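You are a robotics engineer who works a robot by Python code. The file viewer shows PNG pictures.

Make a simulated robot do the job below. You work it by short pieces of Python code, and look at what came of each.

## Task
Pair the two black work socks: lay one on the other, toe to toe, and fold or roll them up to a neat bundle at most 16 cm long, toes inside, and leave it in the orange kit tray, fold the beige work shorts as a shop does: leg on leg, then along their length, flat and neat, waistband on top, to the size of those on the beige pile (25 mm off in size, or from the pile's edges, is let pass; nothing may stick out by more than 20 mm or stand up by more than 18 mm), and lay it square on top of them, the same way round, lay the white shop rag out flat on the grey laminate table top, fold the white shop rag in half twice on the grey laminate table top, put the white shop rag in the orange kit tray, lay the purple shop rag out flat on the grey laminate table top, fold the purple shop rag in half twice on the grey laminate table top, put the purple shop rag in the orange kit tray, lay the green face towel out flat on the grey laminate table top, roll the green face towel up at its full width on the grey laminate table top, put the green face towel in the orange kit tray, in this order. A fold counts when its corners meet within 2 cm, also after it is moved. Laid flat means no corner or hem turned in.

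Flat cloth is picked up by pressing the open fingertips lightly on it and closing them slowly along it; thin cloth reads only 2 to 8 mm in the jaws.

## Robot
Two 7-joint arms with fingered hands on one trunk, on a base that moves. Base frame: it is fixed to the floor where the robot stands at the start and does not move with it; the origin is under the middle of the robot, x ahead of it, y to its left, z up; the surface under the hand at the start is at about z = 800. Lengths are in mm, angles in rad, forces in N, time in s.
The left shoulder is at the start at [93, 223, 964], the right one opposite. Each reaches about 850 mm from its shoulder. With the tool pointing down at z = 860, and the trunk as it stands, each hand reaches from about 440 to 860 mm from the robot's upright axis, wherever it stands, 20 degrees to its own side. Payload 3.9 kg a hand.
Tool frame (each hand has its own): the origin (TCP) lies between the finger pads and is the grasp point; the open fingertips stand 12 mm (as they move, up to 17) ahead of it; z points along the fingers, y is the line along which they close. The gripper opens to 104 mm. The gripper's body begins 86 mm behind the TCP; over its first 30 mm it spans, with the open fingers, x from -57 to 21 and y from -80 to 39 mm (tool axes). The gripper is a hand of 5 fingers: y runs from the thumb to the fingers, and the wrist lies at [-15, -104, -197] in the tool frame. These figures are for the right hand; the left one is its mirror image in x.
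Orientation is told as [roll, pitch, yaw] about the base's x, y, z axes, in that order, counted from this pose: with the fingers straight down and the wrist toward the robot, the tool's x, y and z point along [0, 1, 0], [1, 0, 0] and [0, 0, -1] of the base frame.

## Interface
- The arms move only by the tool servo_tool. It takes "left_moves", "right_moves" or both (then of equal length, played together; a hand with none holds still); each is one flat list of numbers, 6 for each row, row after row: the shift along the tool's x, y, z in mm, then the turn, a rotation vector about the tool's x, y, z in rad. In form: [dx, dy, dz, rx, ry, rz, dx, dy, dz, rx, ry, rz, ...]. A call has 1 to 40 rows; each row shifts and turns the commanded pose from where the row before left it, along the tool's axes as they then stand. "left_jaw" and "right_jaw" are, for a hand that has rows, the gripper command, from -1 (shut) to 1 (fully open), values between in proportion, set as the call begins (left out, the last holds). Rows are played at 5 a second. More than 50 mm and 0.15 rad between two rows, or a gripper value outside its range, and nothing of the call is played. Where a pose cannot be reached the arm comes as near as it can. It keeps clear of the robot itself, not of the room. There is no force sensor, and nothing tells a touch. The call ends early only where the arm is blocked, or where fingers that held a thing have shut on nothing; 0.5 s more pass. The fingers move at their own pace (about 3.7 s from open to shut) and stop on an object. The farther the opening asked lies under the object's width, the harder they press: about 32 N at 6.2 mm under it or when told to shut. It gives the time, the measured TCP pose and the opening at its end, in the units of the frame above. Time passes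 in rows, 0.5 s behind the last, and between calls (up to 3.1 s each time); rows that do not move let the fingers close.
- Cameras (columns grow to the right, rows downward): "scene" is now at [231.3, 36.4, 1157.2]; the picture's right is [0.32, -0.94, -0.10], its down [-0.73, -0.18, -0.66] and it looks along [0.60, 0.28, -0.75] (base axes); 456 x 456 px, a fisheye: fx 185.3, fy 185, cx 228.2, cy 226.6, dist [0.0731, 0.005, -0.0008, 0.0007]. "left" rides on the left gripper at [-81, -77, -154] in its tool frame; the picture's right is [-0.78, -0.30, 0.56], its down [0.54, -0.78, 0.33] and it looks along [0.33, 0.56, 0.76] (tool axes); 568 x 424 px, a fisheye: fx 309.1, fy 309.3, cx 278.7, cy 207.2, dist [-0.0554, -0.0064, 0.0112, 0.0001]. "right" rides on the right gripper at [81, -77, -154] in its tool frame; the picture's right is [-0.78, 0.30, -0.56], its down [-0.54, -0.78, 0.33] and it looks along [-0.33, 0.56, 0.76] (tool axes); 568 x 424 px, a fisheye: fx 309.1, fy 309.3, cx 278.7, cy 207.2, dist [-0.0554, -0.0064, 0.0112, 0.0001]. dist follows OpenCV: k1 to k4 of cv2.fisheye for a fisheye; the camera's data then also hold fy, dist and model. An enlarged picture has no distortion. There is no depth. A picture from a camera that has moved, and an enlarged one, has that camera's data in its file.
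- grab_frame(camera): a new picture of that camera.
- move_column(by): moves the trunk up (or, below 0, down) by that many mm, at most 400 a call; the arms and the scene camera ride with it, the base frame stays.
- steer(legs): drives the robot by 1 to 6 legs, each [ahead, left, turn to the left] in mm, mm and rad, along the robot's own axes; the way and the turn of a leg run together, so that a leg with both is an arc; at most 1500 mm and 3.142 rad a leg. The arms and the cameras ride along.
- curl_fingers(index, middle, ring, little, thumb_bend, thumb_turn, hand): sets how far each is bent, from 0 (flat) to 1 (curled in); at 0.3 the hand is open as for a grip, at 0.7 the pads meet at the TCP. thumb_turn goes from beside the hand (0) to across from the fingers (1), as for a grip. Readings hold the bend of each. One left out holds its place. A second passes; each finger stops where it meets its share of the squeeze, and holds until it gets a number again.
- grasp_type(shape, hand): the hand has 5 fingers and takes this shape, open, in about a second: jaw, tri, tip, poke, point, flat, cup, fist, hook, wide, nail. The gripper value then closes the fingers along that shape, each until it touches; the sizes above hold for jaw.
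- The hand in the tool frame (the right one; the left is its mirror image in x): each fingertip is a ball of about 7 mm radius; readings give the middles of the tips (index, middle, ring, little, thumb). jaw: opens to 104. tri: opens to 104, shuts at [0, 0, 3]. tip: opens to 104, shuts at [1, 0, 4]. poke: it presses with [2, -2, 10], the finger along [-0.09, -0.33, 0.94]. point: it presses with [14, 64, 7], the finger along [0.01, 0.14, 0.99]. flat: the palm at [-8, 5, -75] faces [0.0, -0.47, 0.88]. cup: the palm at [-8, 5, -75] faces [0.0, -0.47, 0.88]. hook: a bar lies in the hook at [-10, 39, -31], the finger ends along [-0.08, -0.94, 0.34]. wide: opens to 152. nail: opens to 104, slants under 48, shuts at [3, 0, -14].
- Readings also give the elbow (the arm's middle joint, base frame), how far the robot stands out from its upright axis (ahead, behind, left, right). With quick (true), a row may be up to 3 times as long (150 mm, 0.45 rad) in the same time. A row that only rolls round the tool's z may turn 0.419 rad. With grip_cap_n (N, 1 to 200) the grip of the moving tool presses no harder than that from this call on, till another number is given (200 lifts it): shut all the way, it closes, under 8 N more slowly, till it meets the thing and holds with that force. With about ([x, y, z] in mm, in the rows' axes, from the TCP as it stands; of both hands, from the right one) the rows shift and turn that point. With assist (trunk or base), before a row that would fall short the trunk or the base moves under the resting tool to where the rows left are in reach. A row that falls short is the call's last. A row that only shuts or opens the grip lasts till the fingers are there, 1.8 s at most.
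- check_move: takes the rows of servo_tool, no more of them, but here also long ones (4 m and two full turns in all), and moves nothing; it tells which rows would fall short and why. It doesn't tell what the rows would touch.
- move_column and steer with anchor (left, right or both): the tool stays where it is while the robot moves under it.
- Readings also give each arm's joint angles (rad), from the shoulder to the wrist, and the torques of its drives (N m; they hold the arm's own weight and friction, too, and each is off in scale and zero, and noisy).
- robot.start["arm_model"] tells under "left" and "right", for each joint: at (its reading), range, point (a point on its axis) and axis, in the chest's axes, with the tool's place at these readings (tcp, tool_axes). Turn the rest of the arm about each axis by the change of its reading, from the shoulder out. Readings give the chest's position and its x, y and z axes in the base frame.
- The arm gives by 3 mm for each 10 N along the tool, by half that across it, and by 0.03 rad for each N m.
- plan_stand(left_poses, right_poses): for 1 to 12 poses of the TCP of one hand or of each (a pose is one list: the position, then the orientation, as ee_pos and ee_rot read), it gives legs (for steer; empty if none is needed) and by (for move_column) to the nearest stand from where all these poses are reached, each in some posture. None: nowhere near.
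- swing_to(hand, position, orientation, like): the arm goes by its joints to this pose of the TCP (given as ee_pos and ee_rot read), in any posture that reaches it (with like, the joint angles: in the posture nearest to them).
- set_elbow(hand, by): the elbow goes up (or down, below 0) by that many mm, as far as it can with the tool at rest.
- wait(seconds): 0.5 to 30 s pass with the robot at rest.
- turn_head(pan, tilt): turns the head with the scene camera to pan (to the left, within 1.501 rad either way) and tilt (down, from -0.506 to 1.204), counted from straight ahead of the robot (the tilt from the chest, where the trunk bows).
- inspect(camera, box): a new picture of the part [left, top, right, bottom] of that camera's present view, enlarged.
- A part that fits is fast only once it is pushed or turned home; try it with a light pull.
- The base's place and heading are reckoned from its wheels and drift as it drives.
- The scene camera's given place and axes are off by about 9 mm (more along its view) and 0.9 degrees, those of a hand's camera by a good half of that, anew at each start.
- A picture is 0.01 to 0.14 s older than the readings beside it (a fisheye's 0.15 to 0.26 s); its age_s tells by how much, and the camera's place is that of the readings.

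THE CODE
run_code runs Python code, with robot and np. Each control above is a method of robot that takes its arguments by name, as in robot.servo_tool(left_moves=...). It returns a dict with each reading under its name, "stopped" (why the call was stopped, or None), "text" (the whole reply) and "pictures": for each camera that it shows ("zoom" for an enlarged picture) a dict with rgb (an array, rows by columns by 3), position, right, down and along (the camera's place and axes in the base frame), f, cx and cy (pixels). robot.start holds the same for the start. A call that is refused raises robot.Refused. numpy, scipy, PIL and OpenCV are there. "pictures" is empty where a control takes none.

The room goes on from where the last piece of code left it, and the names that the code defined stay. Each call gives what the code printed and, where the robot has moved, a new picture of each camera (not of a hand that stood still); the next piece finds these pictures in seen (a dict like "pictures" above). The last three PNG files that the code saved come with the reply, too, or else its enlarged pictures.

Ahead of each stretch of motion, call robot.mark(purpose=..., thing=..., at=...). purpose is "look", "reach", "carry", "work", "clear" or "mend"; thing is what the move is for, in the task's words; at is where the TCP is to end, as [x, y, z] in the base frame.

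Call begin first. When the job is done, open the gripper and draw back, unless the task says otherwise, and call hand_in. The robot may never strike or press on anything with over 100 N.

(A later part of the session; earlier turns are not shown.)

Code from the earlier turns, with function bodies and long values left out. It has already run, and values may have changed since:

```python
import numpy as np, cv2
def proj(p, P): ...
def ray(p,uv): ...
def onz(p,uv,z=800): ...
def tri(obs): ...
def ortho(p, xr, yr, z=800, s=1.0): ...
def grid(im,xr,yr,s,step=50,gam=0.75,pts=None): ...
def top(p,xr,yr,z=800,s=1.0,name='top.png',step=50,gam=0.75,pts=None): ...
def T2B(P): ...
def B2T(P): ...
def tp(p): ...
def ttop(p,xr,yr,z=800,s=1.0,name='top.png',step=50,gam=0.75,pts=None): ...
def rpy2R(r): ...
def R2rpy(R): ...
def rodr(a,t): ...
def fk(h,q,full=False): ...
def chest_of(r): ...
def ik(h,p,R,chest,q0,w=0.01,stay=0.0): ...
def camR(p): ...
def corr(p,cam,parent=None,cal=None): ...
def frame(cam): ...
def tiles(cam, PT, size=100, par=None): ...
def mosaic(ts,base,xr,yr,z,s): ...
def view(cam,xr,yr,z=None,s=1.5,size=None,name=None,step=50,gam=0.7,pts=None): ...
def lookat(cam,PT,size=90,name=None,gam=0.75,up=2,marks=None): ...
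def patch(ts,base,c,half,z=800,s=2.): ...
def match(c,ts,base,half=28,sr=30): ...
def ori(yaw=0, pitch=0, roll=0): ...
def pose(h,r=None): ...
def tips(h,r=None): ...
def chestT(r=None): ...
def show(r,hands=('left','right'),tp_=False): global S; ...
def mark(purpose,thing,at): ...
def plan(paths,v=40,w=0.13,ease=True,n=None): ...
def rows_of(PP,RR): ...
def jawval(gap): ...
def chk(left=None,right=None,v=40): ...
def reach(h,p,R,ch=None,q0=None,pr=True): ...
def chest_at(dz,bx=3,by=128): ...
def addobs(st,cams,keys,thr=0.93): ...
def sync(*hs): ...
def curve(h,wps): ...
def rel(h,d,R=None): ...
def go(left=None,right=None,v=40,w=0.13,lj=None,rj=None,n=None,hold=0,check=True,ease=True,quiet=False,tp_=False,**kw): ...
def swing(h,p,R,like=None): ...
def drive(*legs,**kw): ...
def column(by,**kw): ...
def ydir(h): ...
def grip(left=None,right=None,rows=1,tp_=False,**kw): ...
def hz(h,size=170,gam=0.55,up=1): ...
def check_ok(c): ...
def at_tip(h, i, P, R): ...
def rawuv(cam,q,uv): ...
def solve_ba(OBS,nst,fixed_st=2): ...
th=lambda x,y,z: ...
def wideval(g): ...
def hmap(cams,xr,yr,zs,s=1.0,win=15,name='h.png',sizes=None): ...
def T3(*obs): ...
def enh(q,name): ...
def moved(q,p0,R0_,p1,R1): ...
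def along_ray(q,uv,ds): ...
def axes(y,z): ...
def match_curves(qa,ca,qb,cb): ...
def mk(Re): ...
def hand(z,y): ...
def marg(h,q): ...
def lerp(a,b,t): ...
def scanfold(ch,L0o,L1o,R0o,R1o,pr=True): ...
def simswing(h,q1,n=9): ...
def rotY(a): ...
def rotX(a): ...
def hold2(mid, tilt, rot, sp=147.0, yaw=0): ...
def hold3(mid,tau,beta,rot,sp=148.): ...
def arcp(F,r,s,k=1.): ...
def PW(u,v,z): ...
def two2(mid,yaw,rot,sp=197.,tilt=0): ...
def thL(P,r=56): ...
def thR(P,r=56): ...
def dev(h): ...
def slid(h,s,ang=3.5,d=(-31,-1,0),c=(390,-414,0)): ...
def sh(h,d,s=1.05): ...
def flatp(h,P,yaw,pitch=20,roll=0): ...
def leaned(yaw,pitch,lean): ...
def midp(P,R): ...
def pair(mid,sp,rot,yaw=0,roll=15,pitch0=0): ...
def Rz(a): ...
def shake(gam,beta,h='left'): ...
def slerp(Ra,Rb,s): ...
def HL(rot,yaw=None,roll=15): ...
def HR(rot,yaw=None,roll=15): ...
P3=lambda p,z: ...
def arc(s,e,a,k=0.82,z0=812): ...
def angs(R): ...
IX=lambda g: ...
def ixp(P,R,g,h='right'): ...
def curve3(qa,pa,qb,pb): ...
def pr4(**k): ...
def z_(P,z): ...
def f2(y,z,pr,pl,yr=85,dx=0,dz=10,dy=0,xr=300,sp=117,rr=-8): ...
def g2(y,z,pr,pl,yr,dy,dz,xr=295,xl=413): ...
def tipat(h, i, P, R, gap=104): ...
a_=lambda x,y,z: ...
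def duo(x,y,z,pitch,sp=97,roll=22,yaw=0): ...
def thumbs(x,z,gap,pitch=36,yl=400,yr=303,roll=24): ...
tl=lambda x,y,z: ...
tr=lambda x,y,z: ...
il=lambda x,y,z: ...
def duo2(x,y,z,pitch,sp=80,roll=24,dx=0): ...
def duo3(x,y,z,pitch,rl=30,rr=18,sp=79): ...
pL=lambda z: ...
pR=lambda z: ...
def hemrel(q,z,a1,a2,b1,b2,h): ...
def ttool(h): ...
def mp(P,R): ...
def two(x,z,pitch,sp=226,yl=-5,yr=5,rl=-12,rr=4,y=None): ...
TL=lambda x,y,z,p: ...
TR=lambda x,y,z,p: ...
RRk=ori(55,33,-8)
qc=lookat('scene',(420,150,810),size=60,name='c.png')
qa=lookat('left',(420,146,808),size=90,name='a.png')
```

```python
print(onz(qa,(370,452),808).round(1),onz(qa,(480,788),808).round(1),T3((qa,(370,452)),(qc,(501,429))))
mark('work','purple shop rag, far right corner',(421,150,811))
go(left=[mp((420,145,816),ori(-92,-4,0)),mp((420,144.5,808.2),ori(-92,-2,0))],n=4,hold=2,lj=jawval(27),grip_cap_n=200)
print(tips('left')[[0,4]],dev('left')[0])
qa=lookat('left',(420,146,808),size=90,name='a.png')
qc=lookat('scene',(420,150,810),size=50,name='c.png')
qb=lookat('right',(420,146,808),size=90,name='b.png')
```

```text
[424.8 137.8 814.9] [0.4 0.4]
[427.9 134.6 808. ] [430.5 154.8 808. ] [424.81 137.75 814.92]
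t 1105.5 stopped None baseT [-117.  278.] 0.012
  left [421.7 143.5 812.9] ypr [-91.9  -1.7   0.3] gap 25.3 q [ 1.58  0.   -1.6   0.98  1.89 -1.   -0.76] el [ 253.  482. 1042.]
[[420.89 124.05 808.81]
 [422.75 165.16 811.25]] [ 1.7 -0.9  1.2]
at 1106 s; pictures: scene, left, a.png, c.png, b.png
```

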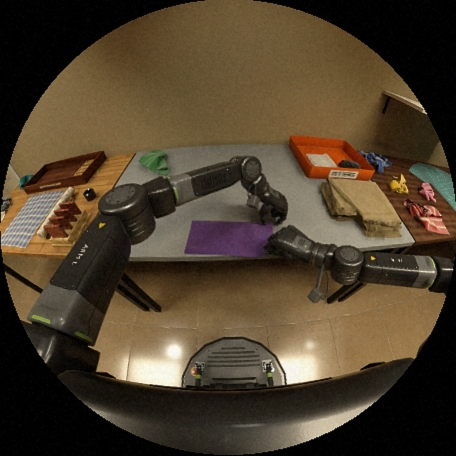

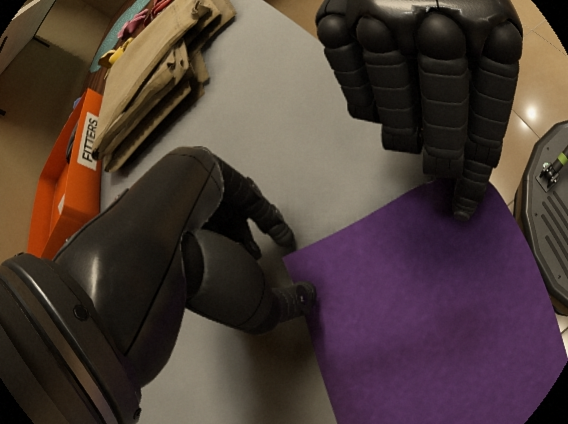

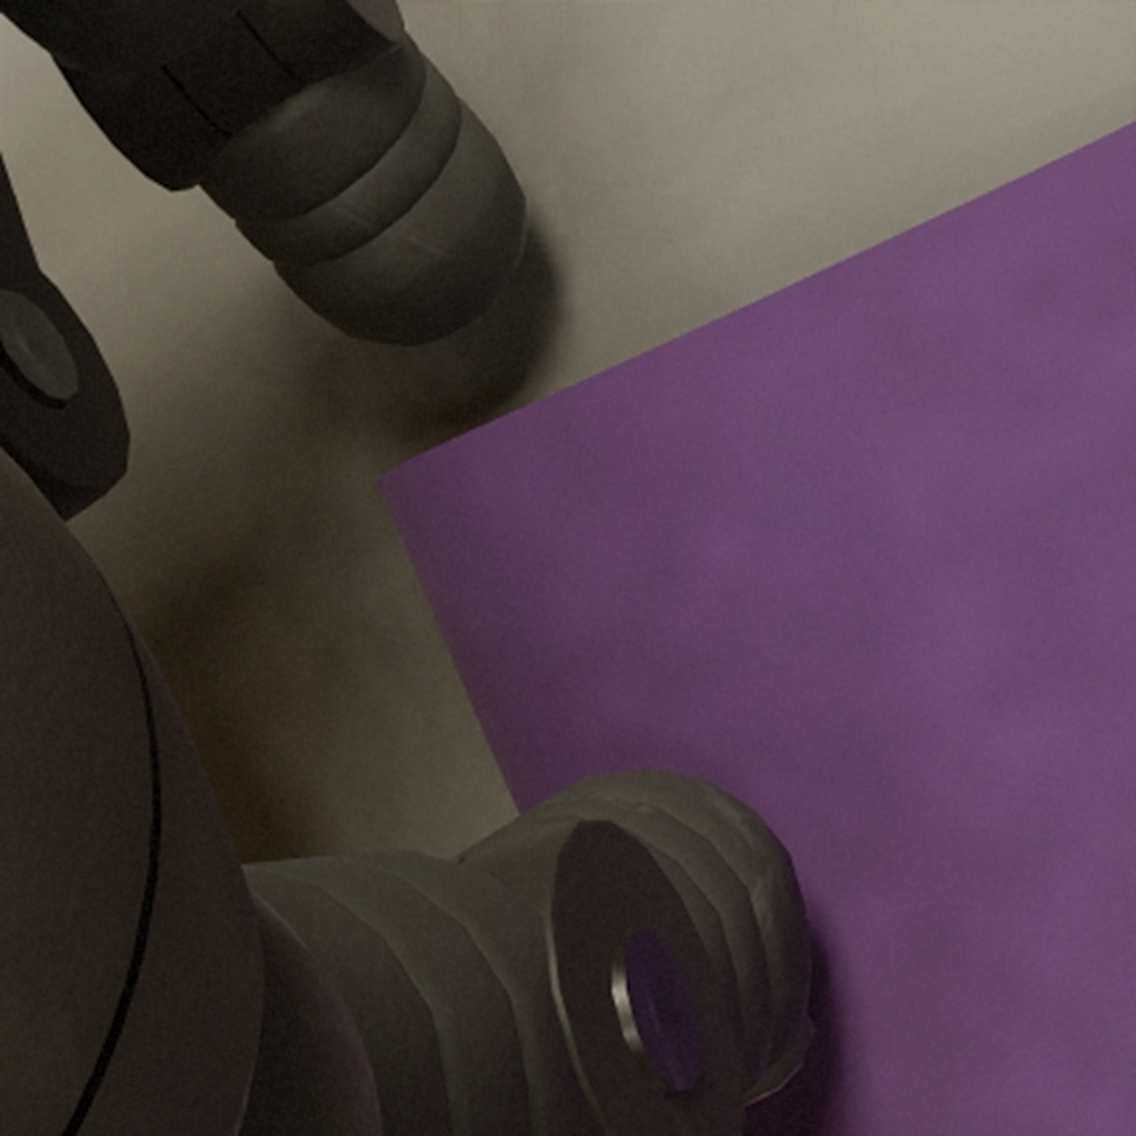

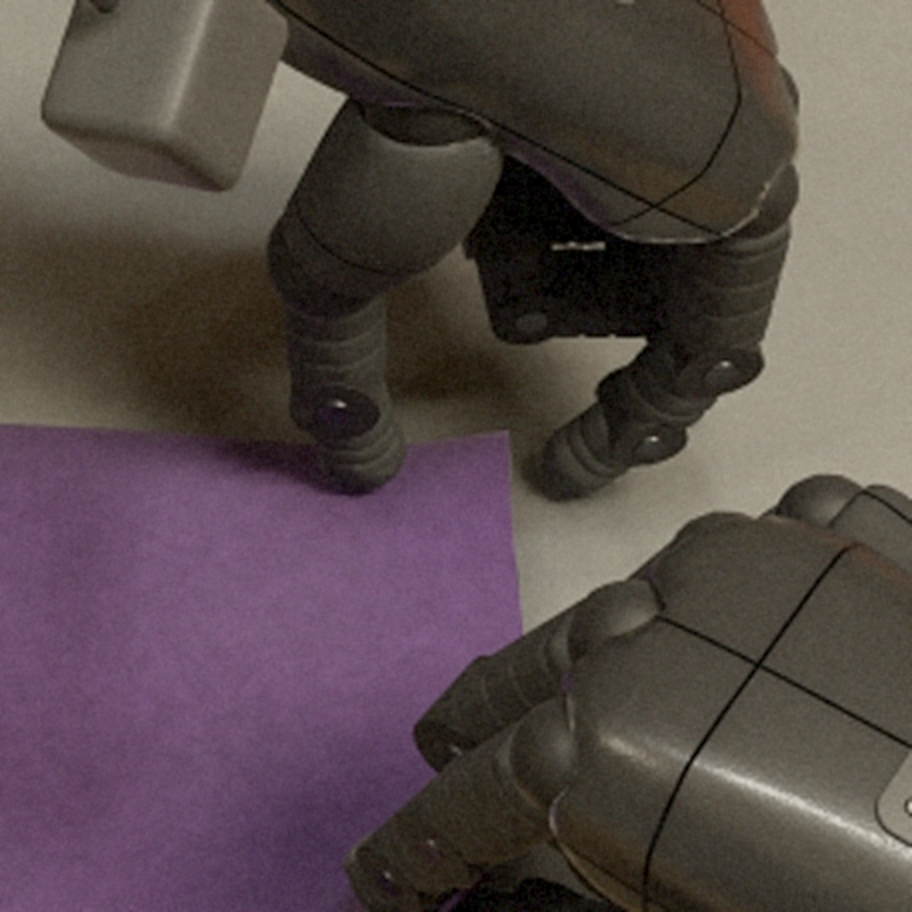

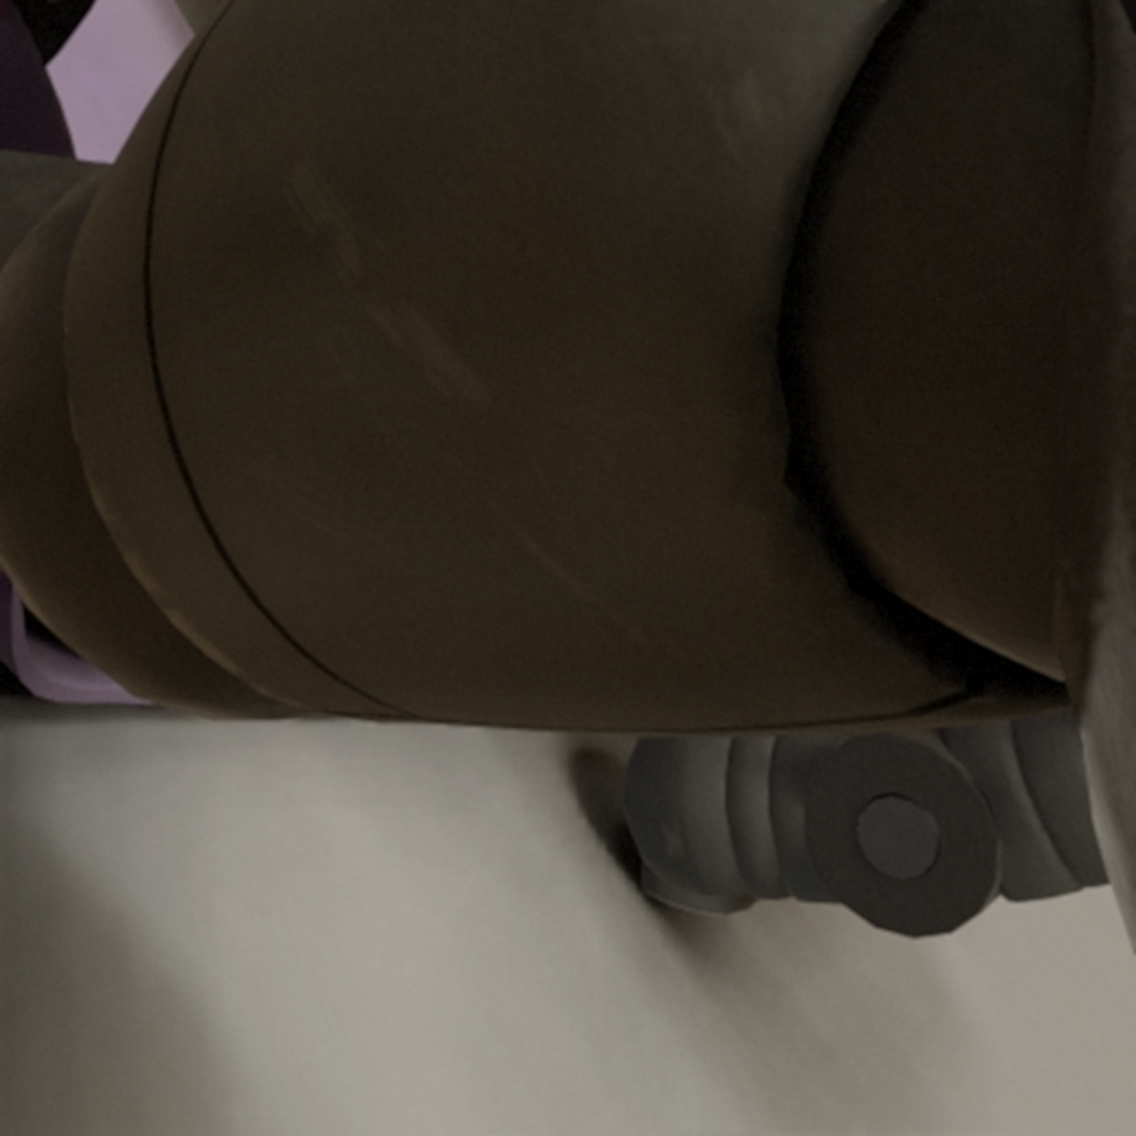

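```python
go(left=[mp((419.5,151.5,808.4),ori(-92,-4,0))],n=4,hold=2,lj=jawval(13),ease=False,grip_cap_n=200)
print(tips('left')[[0,4]],dev('left')[0])
qa=lookat('left',(420,150,810),size=80,name='a.png')
qc=lookat('scene',(420,150,810),size=45,name='c.png')
```

```text
t 1107.2 stopped None baseT [-117.  278.] 0.012
  left [420.8 150.4 811.7] ypr [-91.9  -4.    0.5] gap 8.2 q [ 1.59  0.   -1.61  1.    1.87 -1.02 -0.74] el [ 255.  483. 1047.]
[[418.61 142.79 807.43]
 [420.23 158.78 810.27]] [ 1.3 -0.8 -0.2]
at 1107 s; pictures: scene, left, a.png, c.png
```

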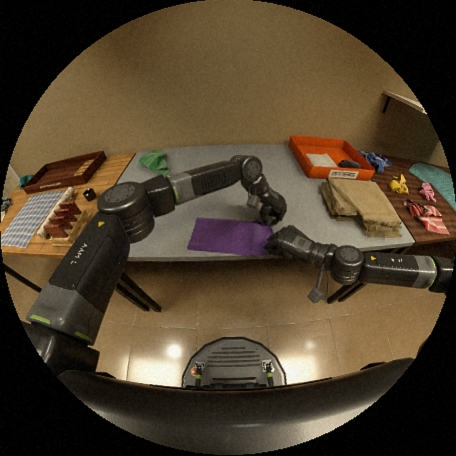

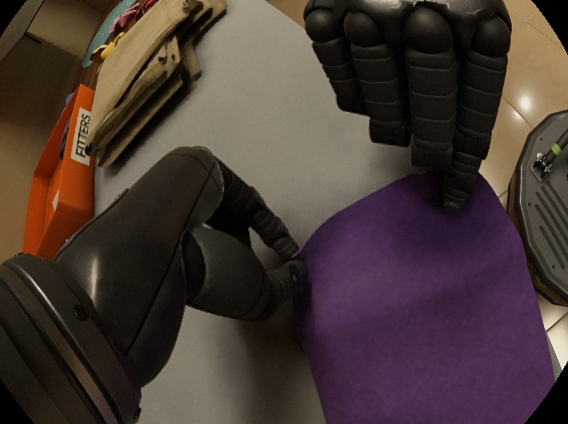

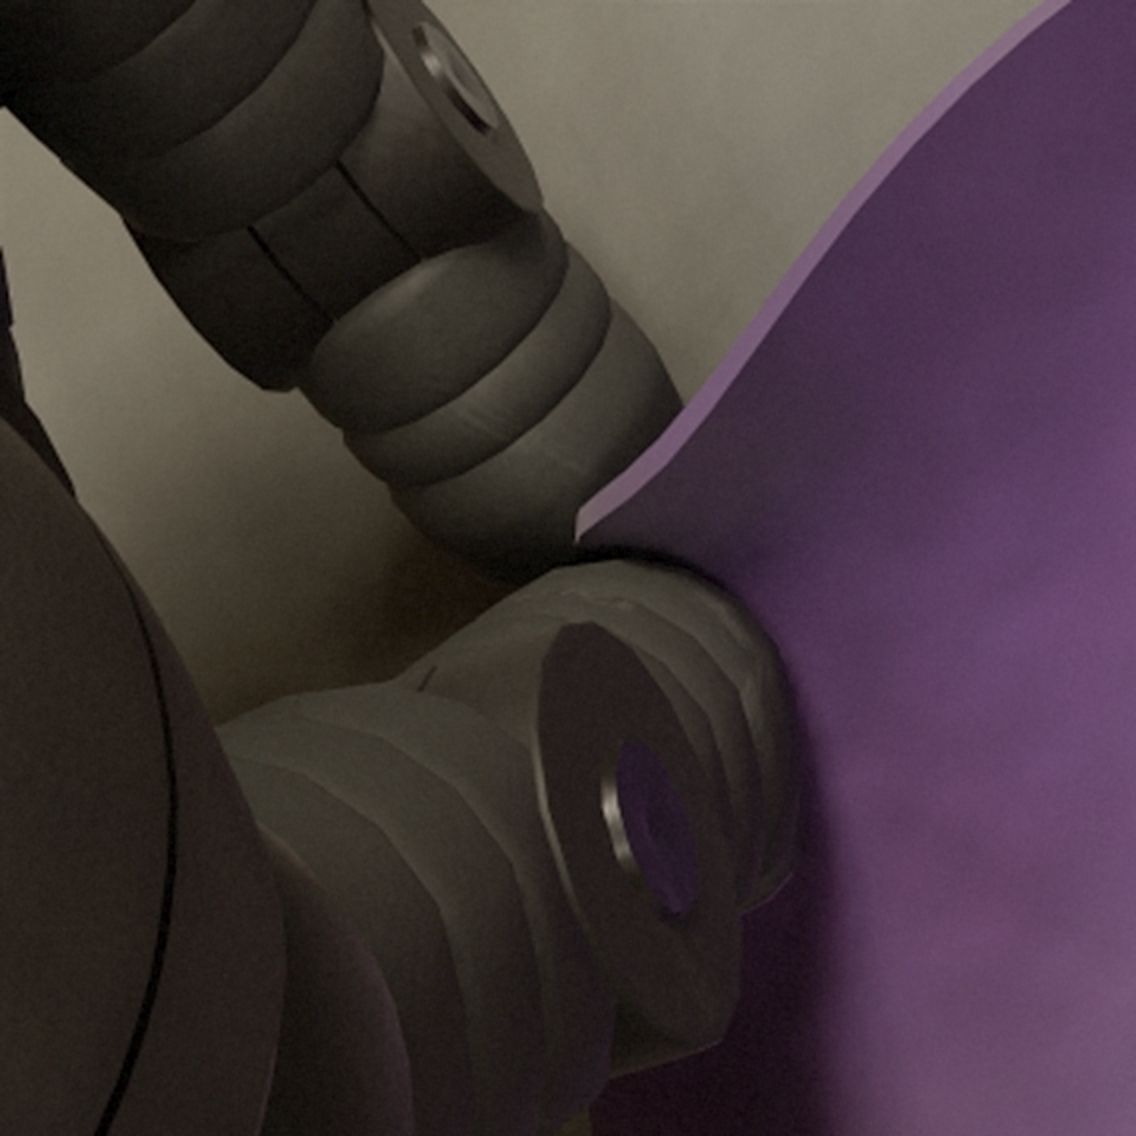

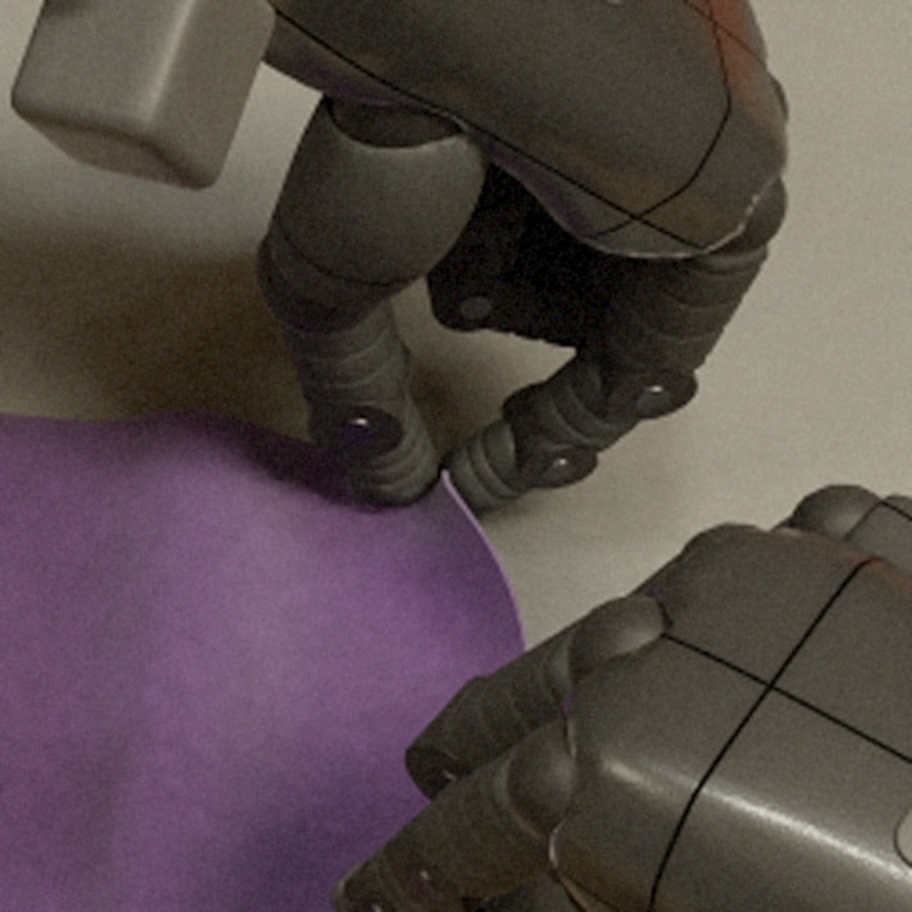

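```python
view('scene',(270,560),(100,470),z=803,s=2.2,name='c.png')
qa=lookat('left',(400,190,805),size=200,name='a.png')
qb=lookat('right',(370,250,805),size=260,name='b.png')
```

```text
at 1107 s; pictures: c.png, a.png, b.png
```

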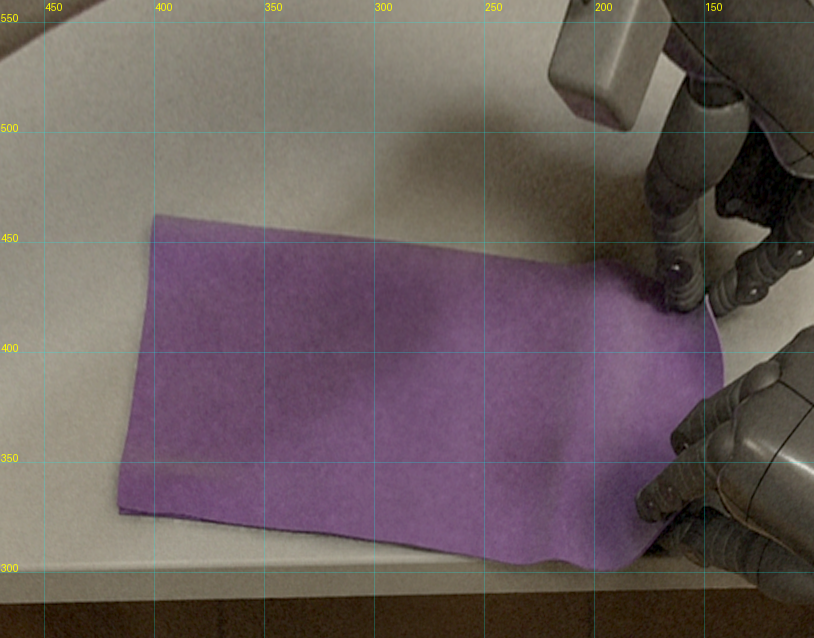

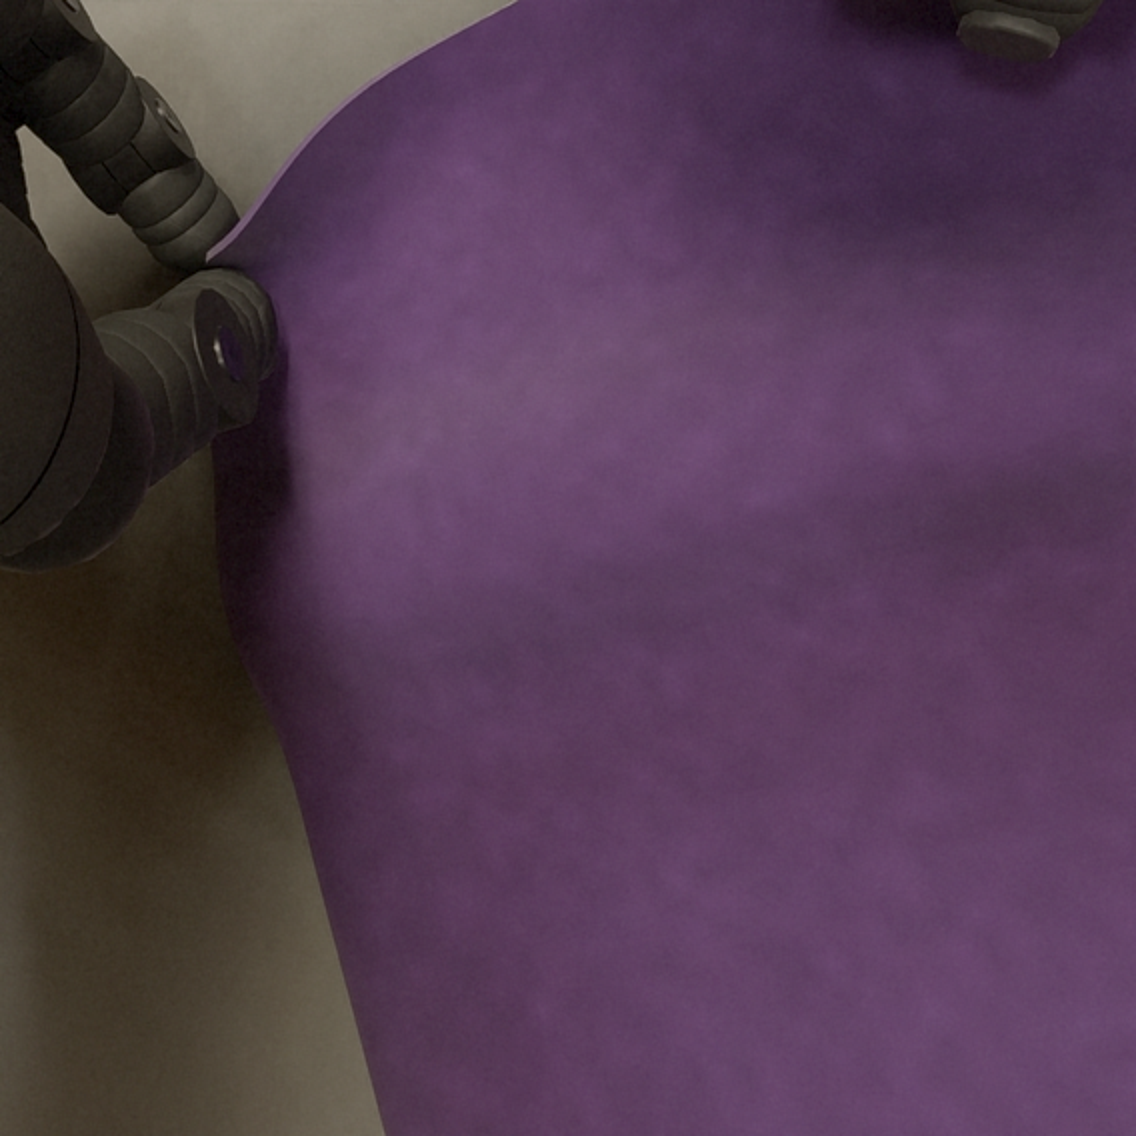

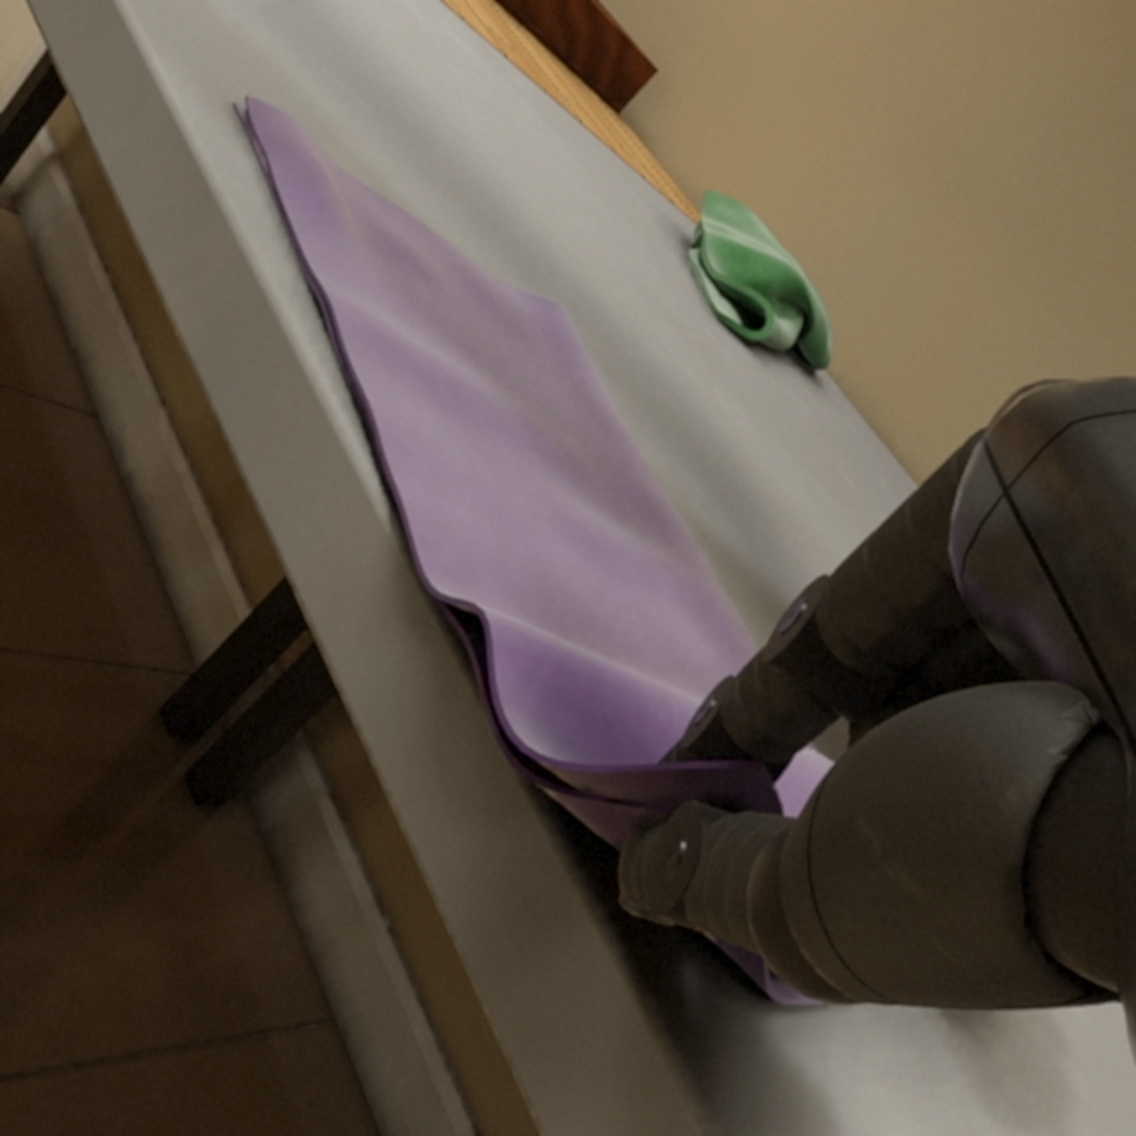

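```python
mark('mend','purple shop rag, far right corner',(408,156,813))
go(left=[mp((419.5,151.5,809.6),ori(-92,-12,0))],n=1,quiet=True)
go(left=[mp((419,157,810.4),ori(-90,-11,0)),mp((408,156.5,810.4),ori(-86,-11,0))],n=6,hold=2,lj=jawval(16),ease=False)
print(tips('left')[[0,4]],dev('left')[0])
qa=lookat('left',(412,150,810),size=80,name='a.png')
qc=lookat('scene',(412,150,810),size=45,name='c.png')
```

```text
t 1110.0 stopped None baseT [-117.  278.] 0.012
  left [411.  155.  814.9] ypr [-86.2 -10.9   0.5] gap 16.7 q [ 1.62 -0.02 -1.63  1.05  1.75 -1.07 -0.51] el [ 255.  475. 1057.]
    left stands off its aim by [ 2.9 -0.9  1.1]
[[412.31 141.66 808.77]
 [409.91 171.46 815.33]] [ 2.9 -0.9  1.1]
at 1110 s; pictures: scene, left, a.png, c.png
```

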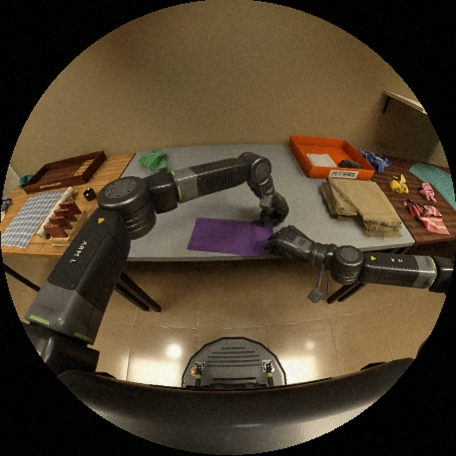

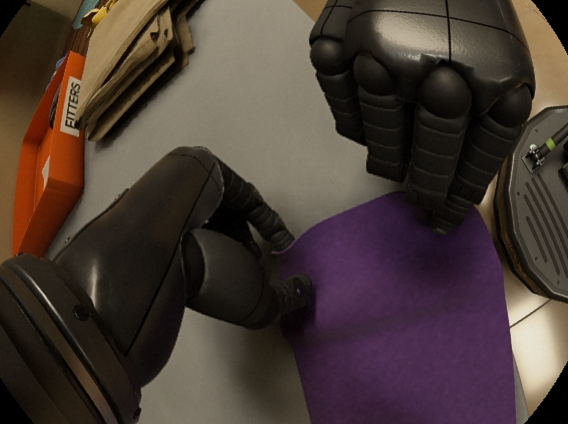

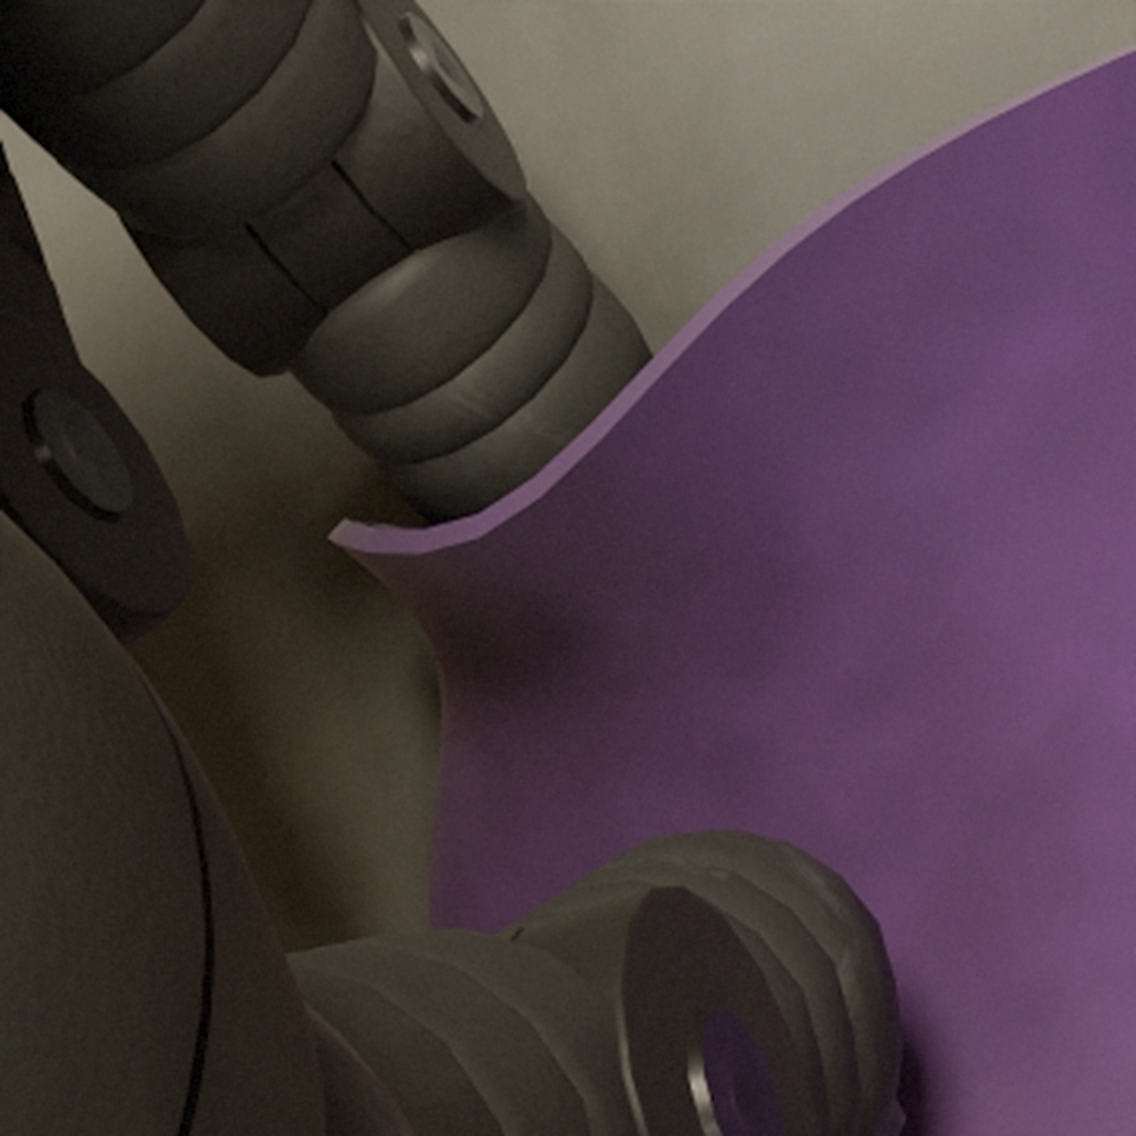

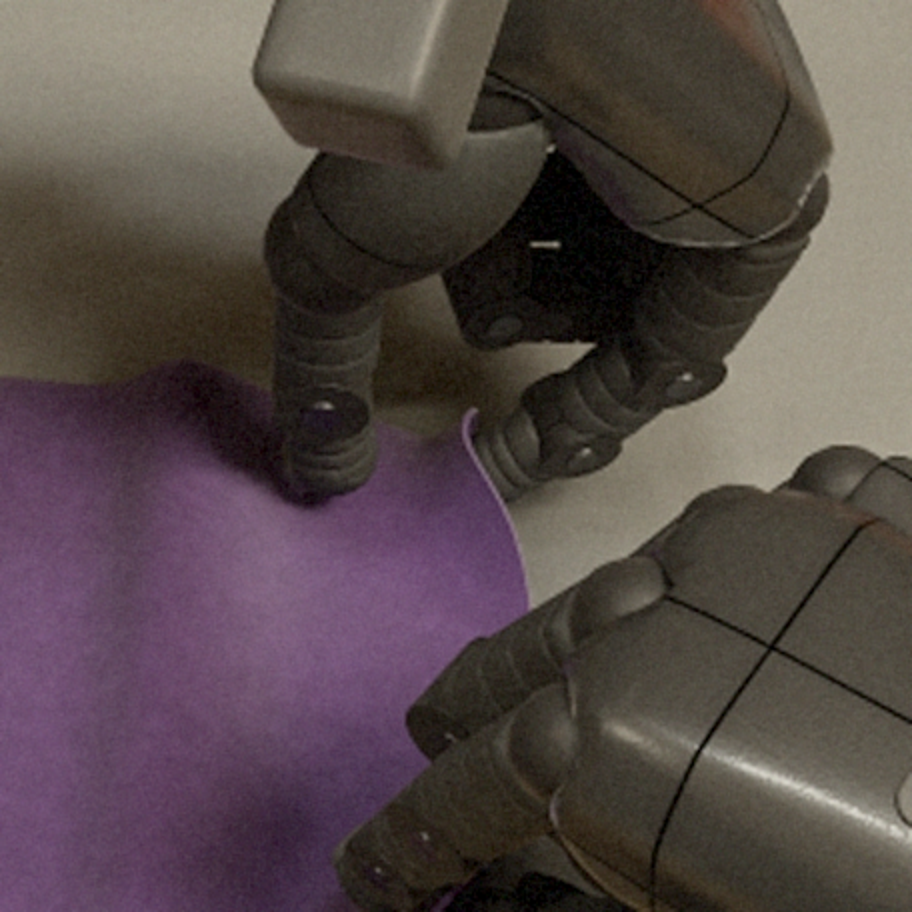

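```python
mark('work','purple shop rag, far right corner',(410,151,813))
go(left=[mp((409,152,809.2),ori(-86,-8,0))],n=3,hold=4,lj=-1,ease=False,grip_cap_n=8)
print(tips('left')[[0,4]],dev('left')[0])
qa=lookat('left',(412,150,810),size=80,name='a.png')
go(left=[mp((413,155,822),ori(-88,-6,0)),mp((422,165,850),ori(-90,0,0))],right=[mp((314,171,826),ori(60,33,-8)),mp((312,179,850),ori(72,31,-8))],n=6,hold=3,lj=-1,rj=-1)
print(tips('left')[[0,4]],tips('right')[[0,4]])
qb=lookat('left',(400,170,840),size=160,name='b.png')
view('scene',(270,560),(100,470),z=803,s=2.2,name='c.png')
```

```text
t 1111.9 stopped None baseT [-117.  278.] 0.012
  left [412.  150.1 813.2] ypr [-86.   -7.8   0.5] gap 0.0 q [ 1.6   0.   -1.61  1.07  1.74 -1.03 -0.52] el [ 255.  483. 1051.]
    left stands off its aim by [ 3.  -1.4  0.5]
[[409.52 146.07 807.7 ]
 [410.27 158.29 808.97]] [ 3.  -1.4  0.5]
t 1113.9 stopped None baseT [-117.  278.] 0.012
  left [423.5 165.1 851.5] ypr [-89.9  -0.2   0.1] gap 0.0 q [ 1.59  0.1  -1.49  1.1   1.83 -1.05 -0.68] el [ 255.  514. 1049.]
  right [312.3 176.4 853.3] ypr [71.7 30.9 -7.9] gap 0.0 q [ 1.81  1.13 -2.11  2.17 -0.07  0.05  1.27] el [  89. -235. 1089.]
    left stands off its aim by [ 1.5  0.1 -2. ]
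[[420.73 160.52 846.58]
 [422.31 172.72 846.22]] [[314.02 184.4  852.6 ]
 [311.28 172.4  846.4 ]]
at 1114 s; pictures: scene, right, left, a.png, b.png, c.png
```

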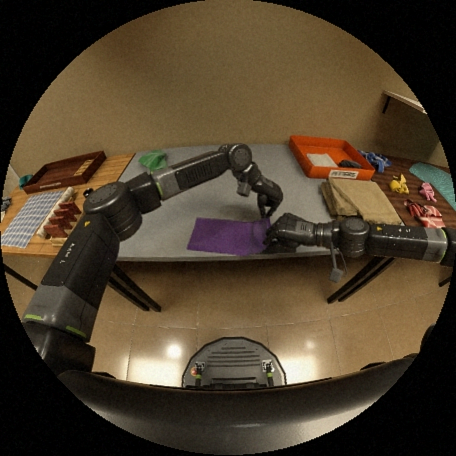

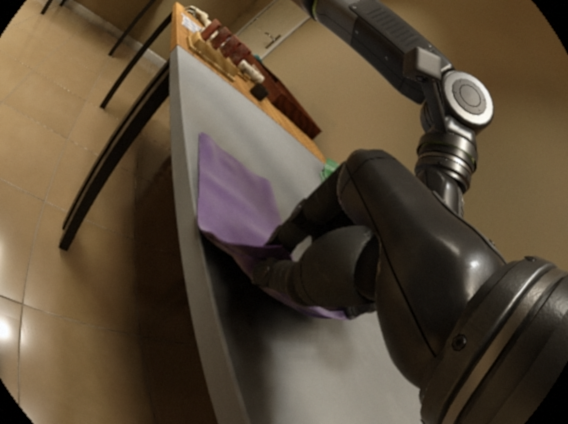

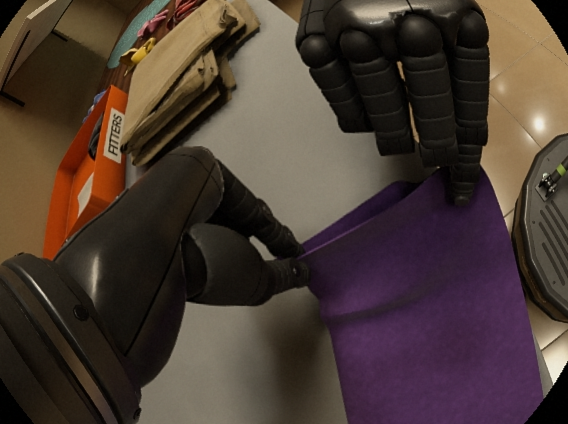

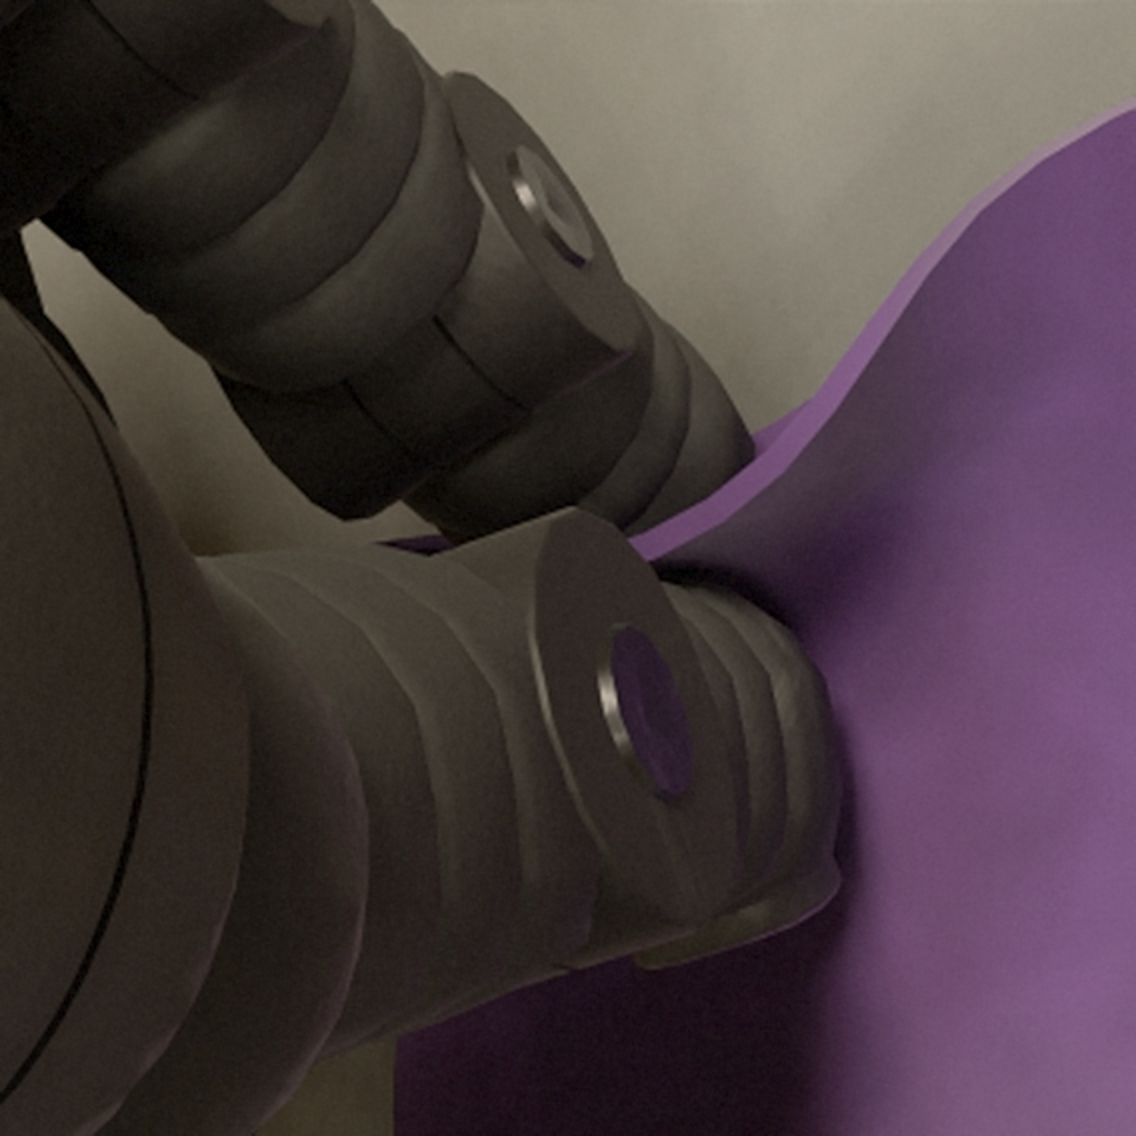

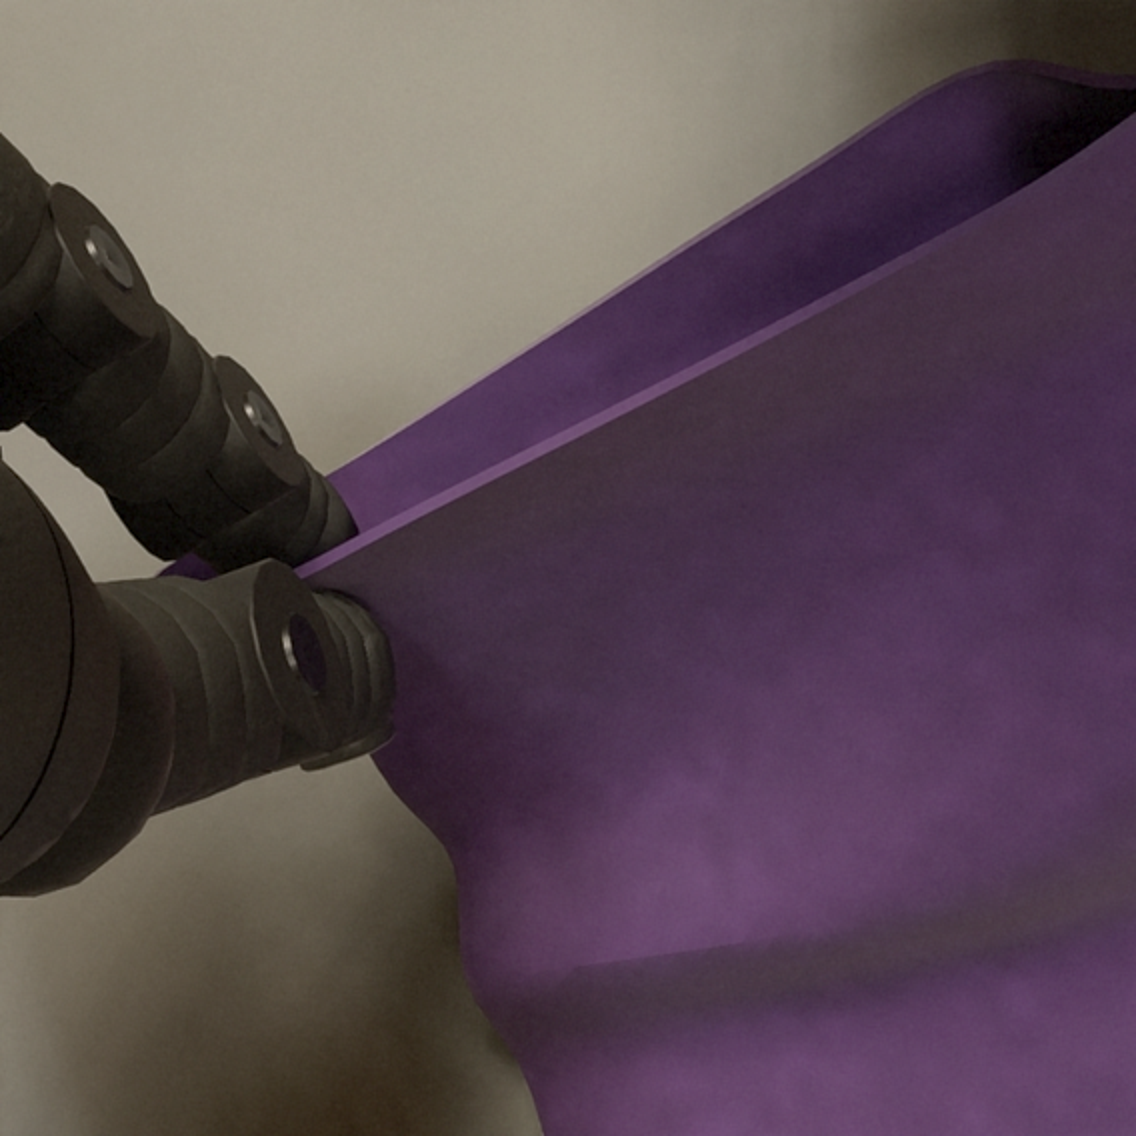

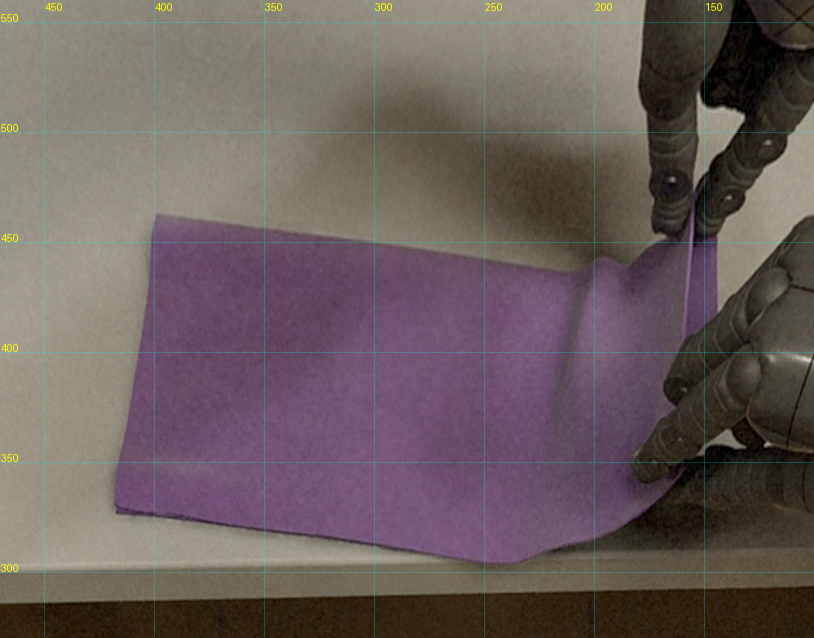

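```python
sR,eR=np.array([310.,170.]),np.array([336.,395.])
sL,eL=np.array([419.,146.]),np.array([443.,394.])
L=[];Rr_=[]
for a,pr,pl,yr in [(42,27,4,78),(62,20,10,82),(84,11,16,84),(106,1,23,84),(128,-9,29,84),(152,-18,35,84)]:
    L.append(mp(arc(sL,eL,a,0.84,814),ori(-91-5*a/152,pl,0)))
    Rr_.append(mp(arc(sR,eR,a,0.86,814),ori(yr,pr,-8)))
print([l[0].round() for l in L],[l[0].round() for l in Rr_])
print(chk(left=L+[mp((443,394,822),ori(-96,38,0))],right=Rr_+[mp((336,395,820),ori(84,-22,-8))])['text'][:200])
mark('work','purple shop rag, second fold',(335,382,862))
go(left=L,right=Rr_,n=20,hold=3,lj=-1,rj=-1)
print(tips('left')[[0,4]],tips('right')[[0,4]])
qa=lookat('left',(400,390,820),size=200,name='a.png')
qb=lookat('right',(370,380,820),size=220,name='b.png')
view('scene',(270,560),(200,500),z=803,s=2.6,name='c.png')
```

```text
[array([422., 178., 888.]), array([425., 212., 910.]), array([430., 258., 921.]), array([434., 306., 918.]), array([439., 348., 900.]), array([442., 381., 866.])] [array([313., 197., 882.]), array([316., 229., 903.]), array([321., 270., 914.]), array([326., 313., 911.]), array([331., 352., 894.]), array([334., 383., 863.])]
every row is in reach
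left fingertips at the last pose, as now bent (base frame): [[282.0, 516.0, 822.0], [281.0, 562.0, 867.0], [296.0, 573.0, 872.0], [307.0, 578.0, 875.0], [281.0, 527.0, 814.0]]
ri
t 1121.3 stopped None baseT [-117.  278.] 0.012
  left [443.8 380.3 864. ] ypr [-96.2  35.    0.5] gap 0.0 q [ 1.24  0.58 -1.03  1.06  2.34 -1.34 -1.46] el [187. 665. 965.]
  right [334.9 383.1 863.6] ypr [ 84.1 -17.9  -8.1] gap 0.0 q [ 1.42  0.04 -1.23  1.53 -1.97  1.53  3.  ] el [249.  62. 999.]
    left stands off its aim by [ 2.  -1.2 -2. ]
[[440.4  374.07 862.61]
 [444.34 384.48 854.97]] [[334.6  388.03 857.04]
 [334.55 376.47 862.09]]
at 1121 s; pictures: scene, right, left, a.png, b.png, c.png
```

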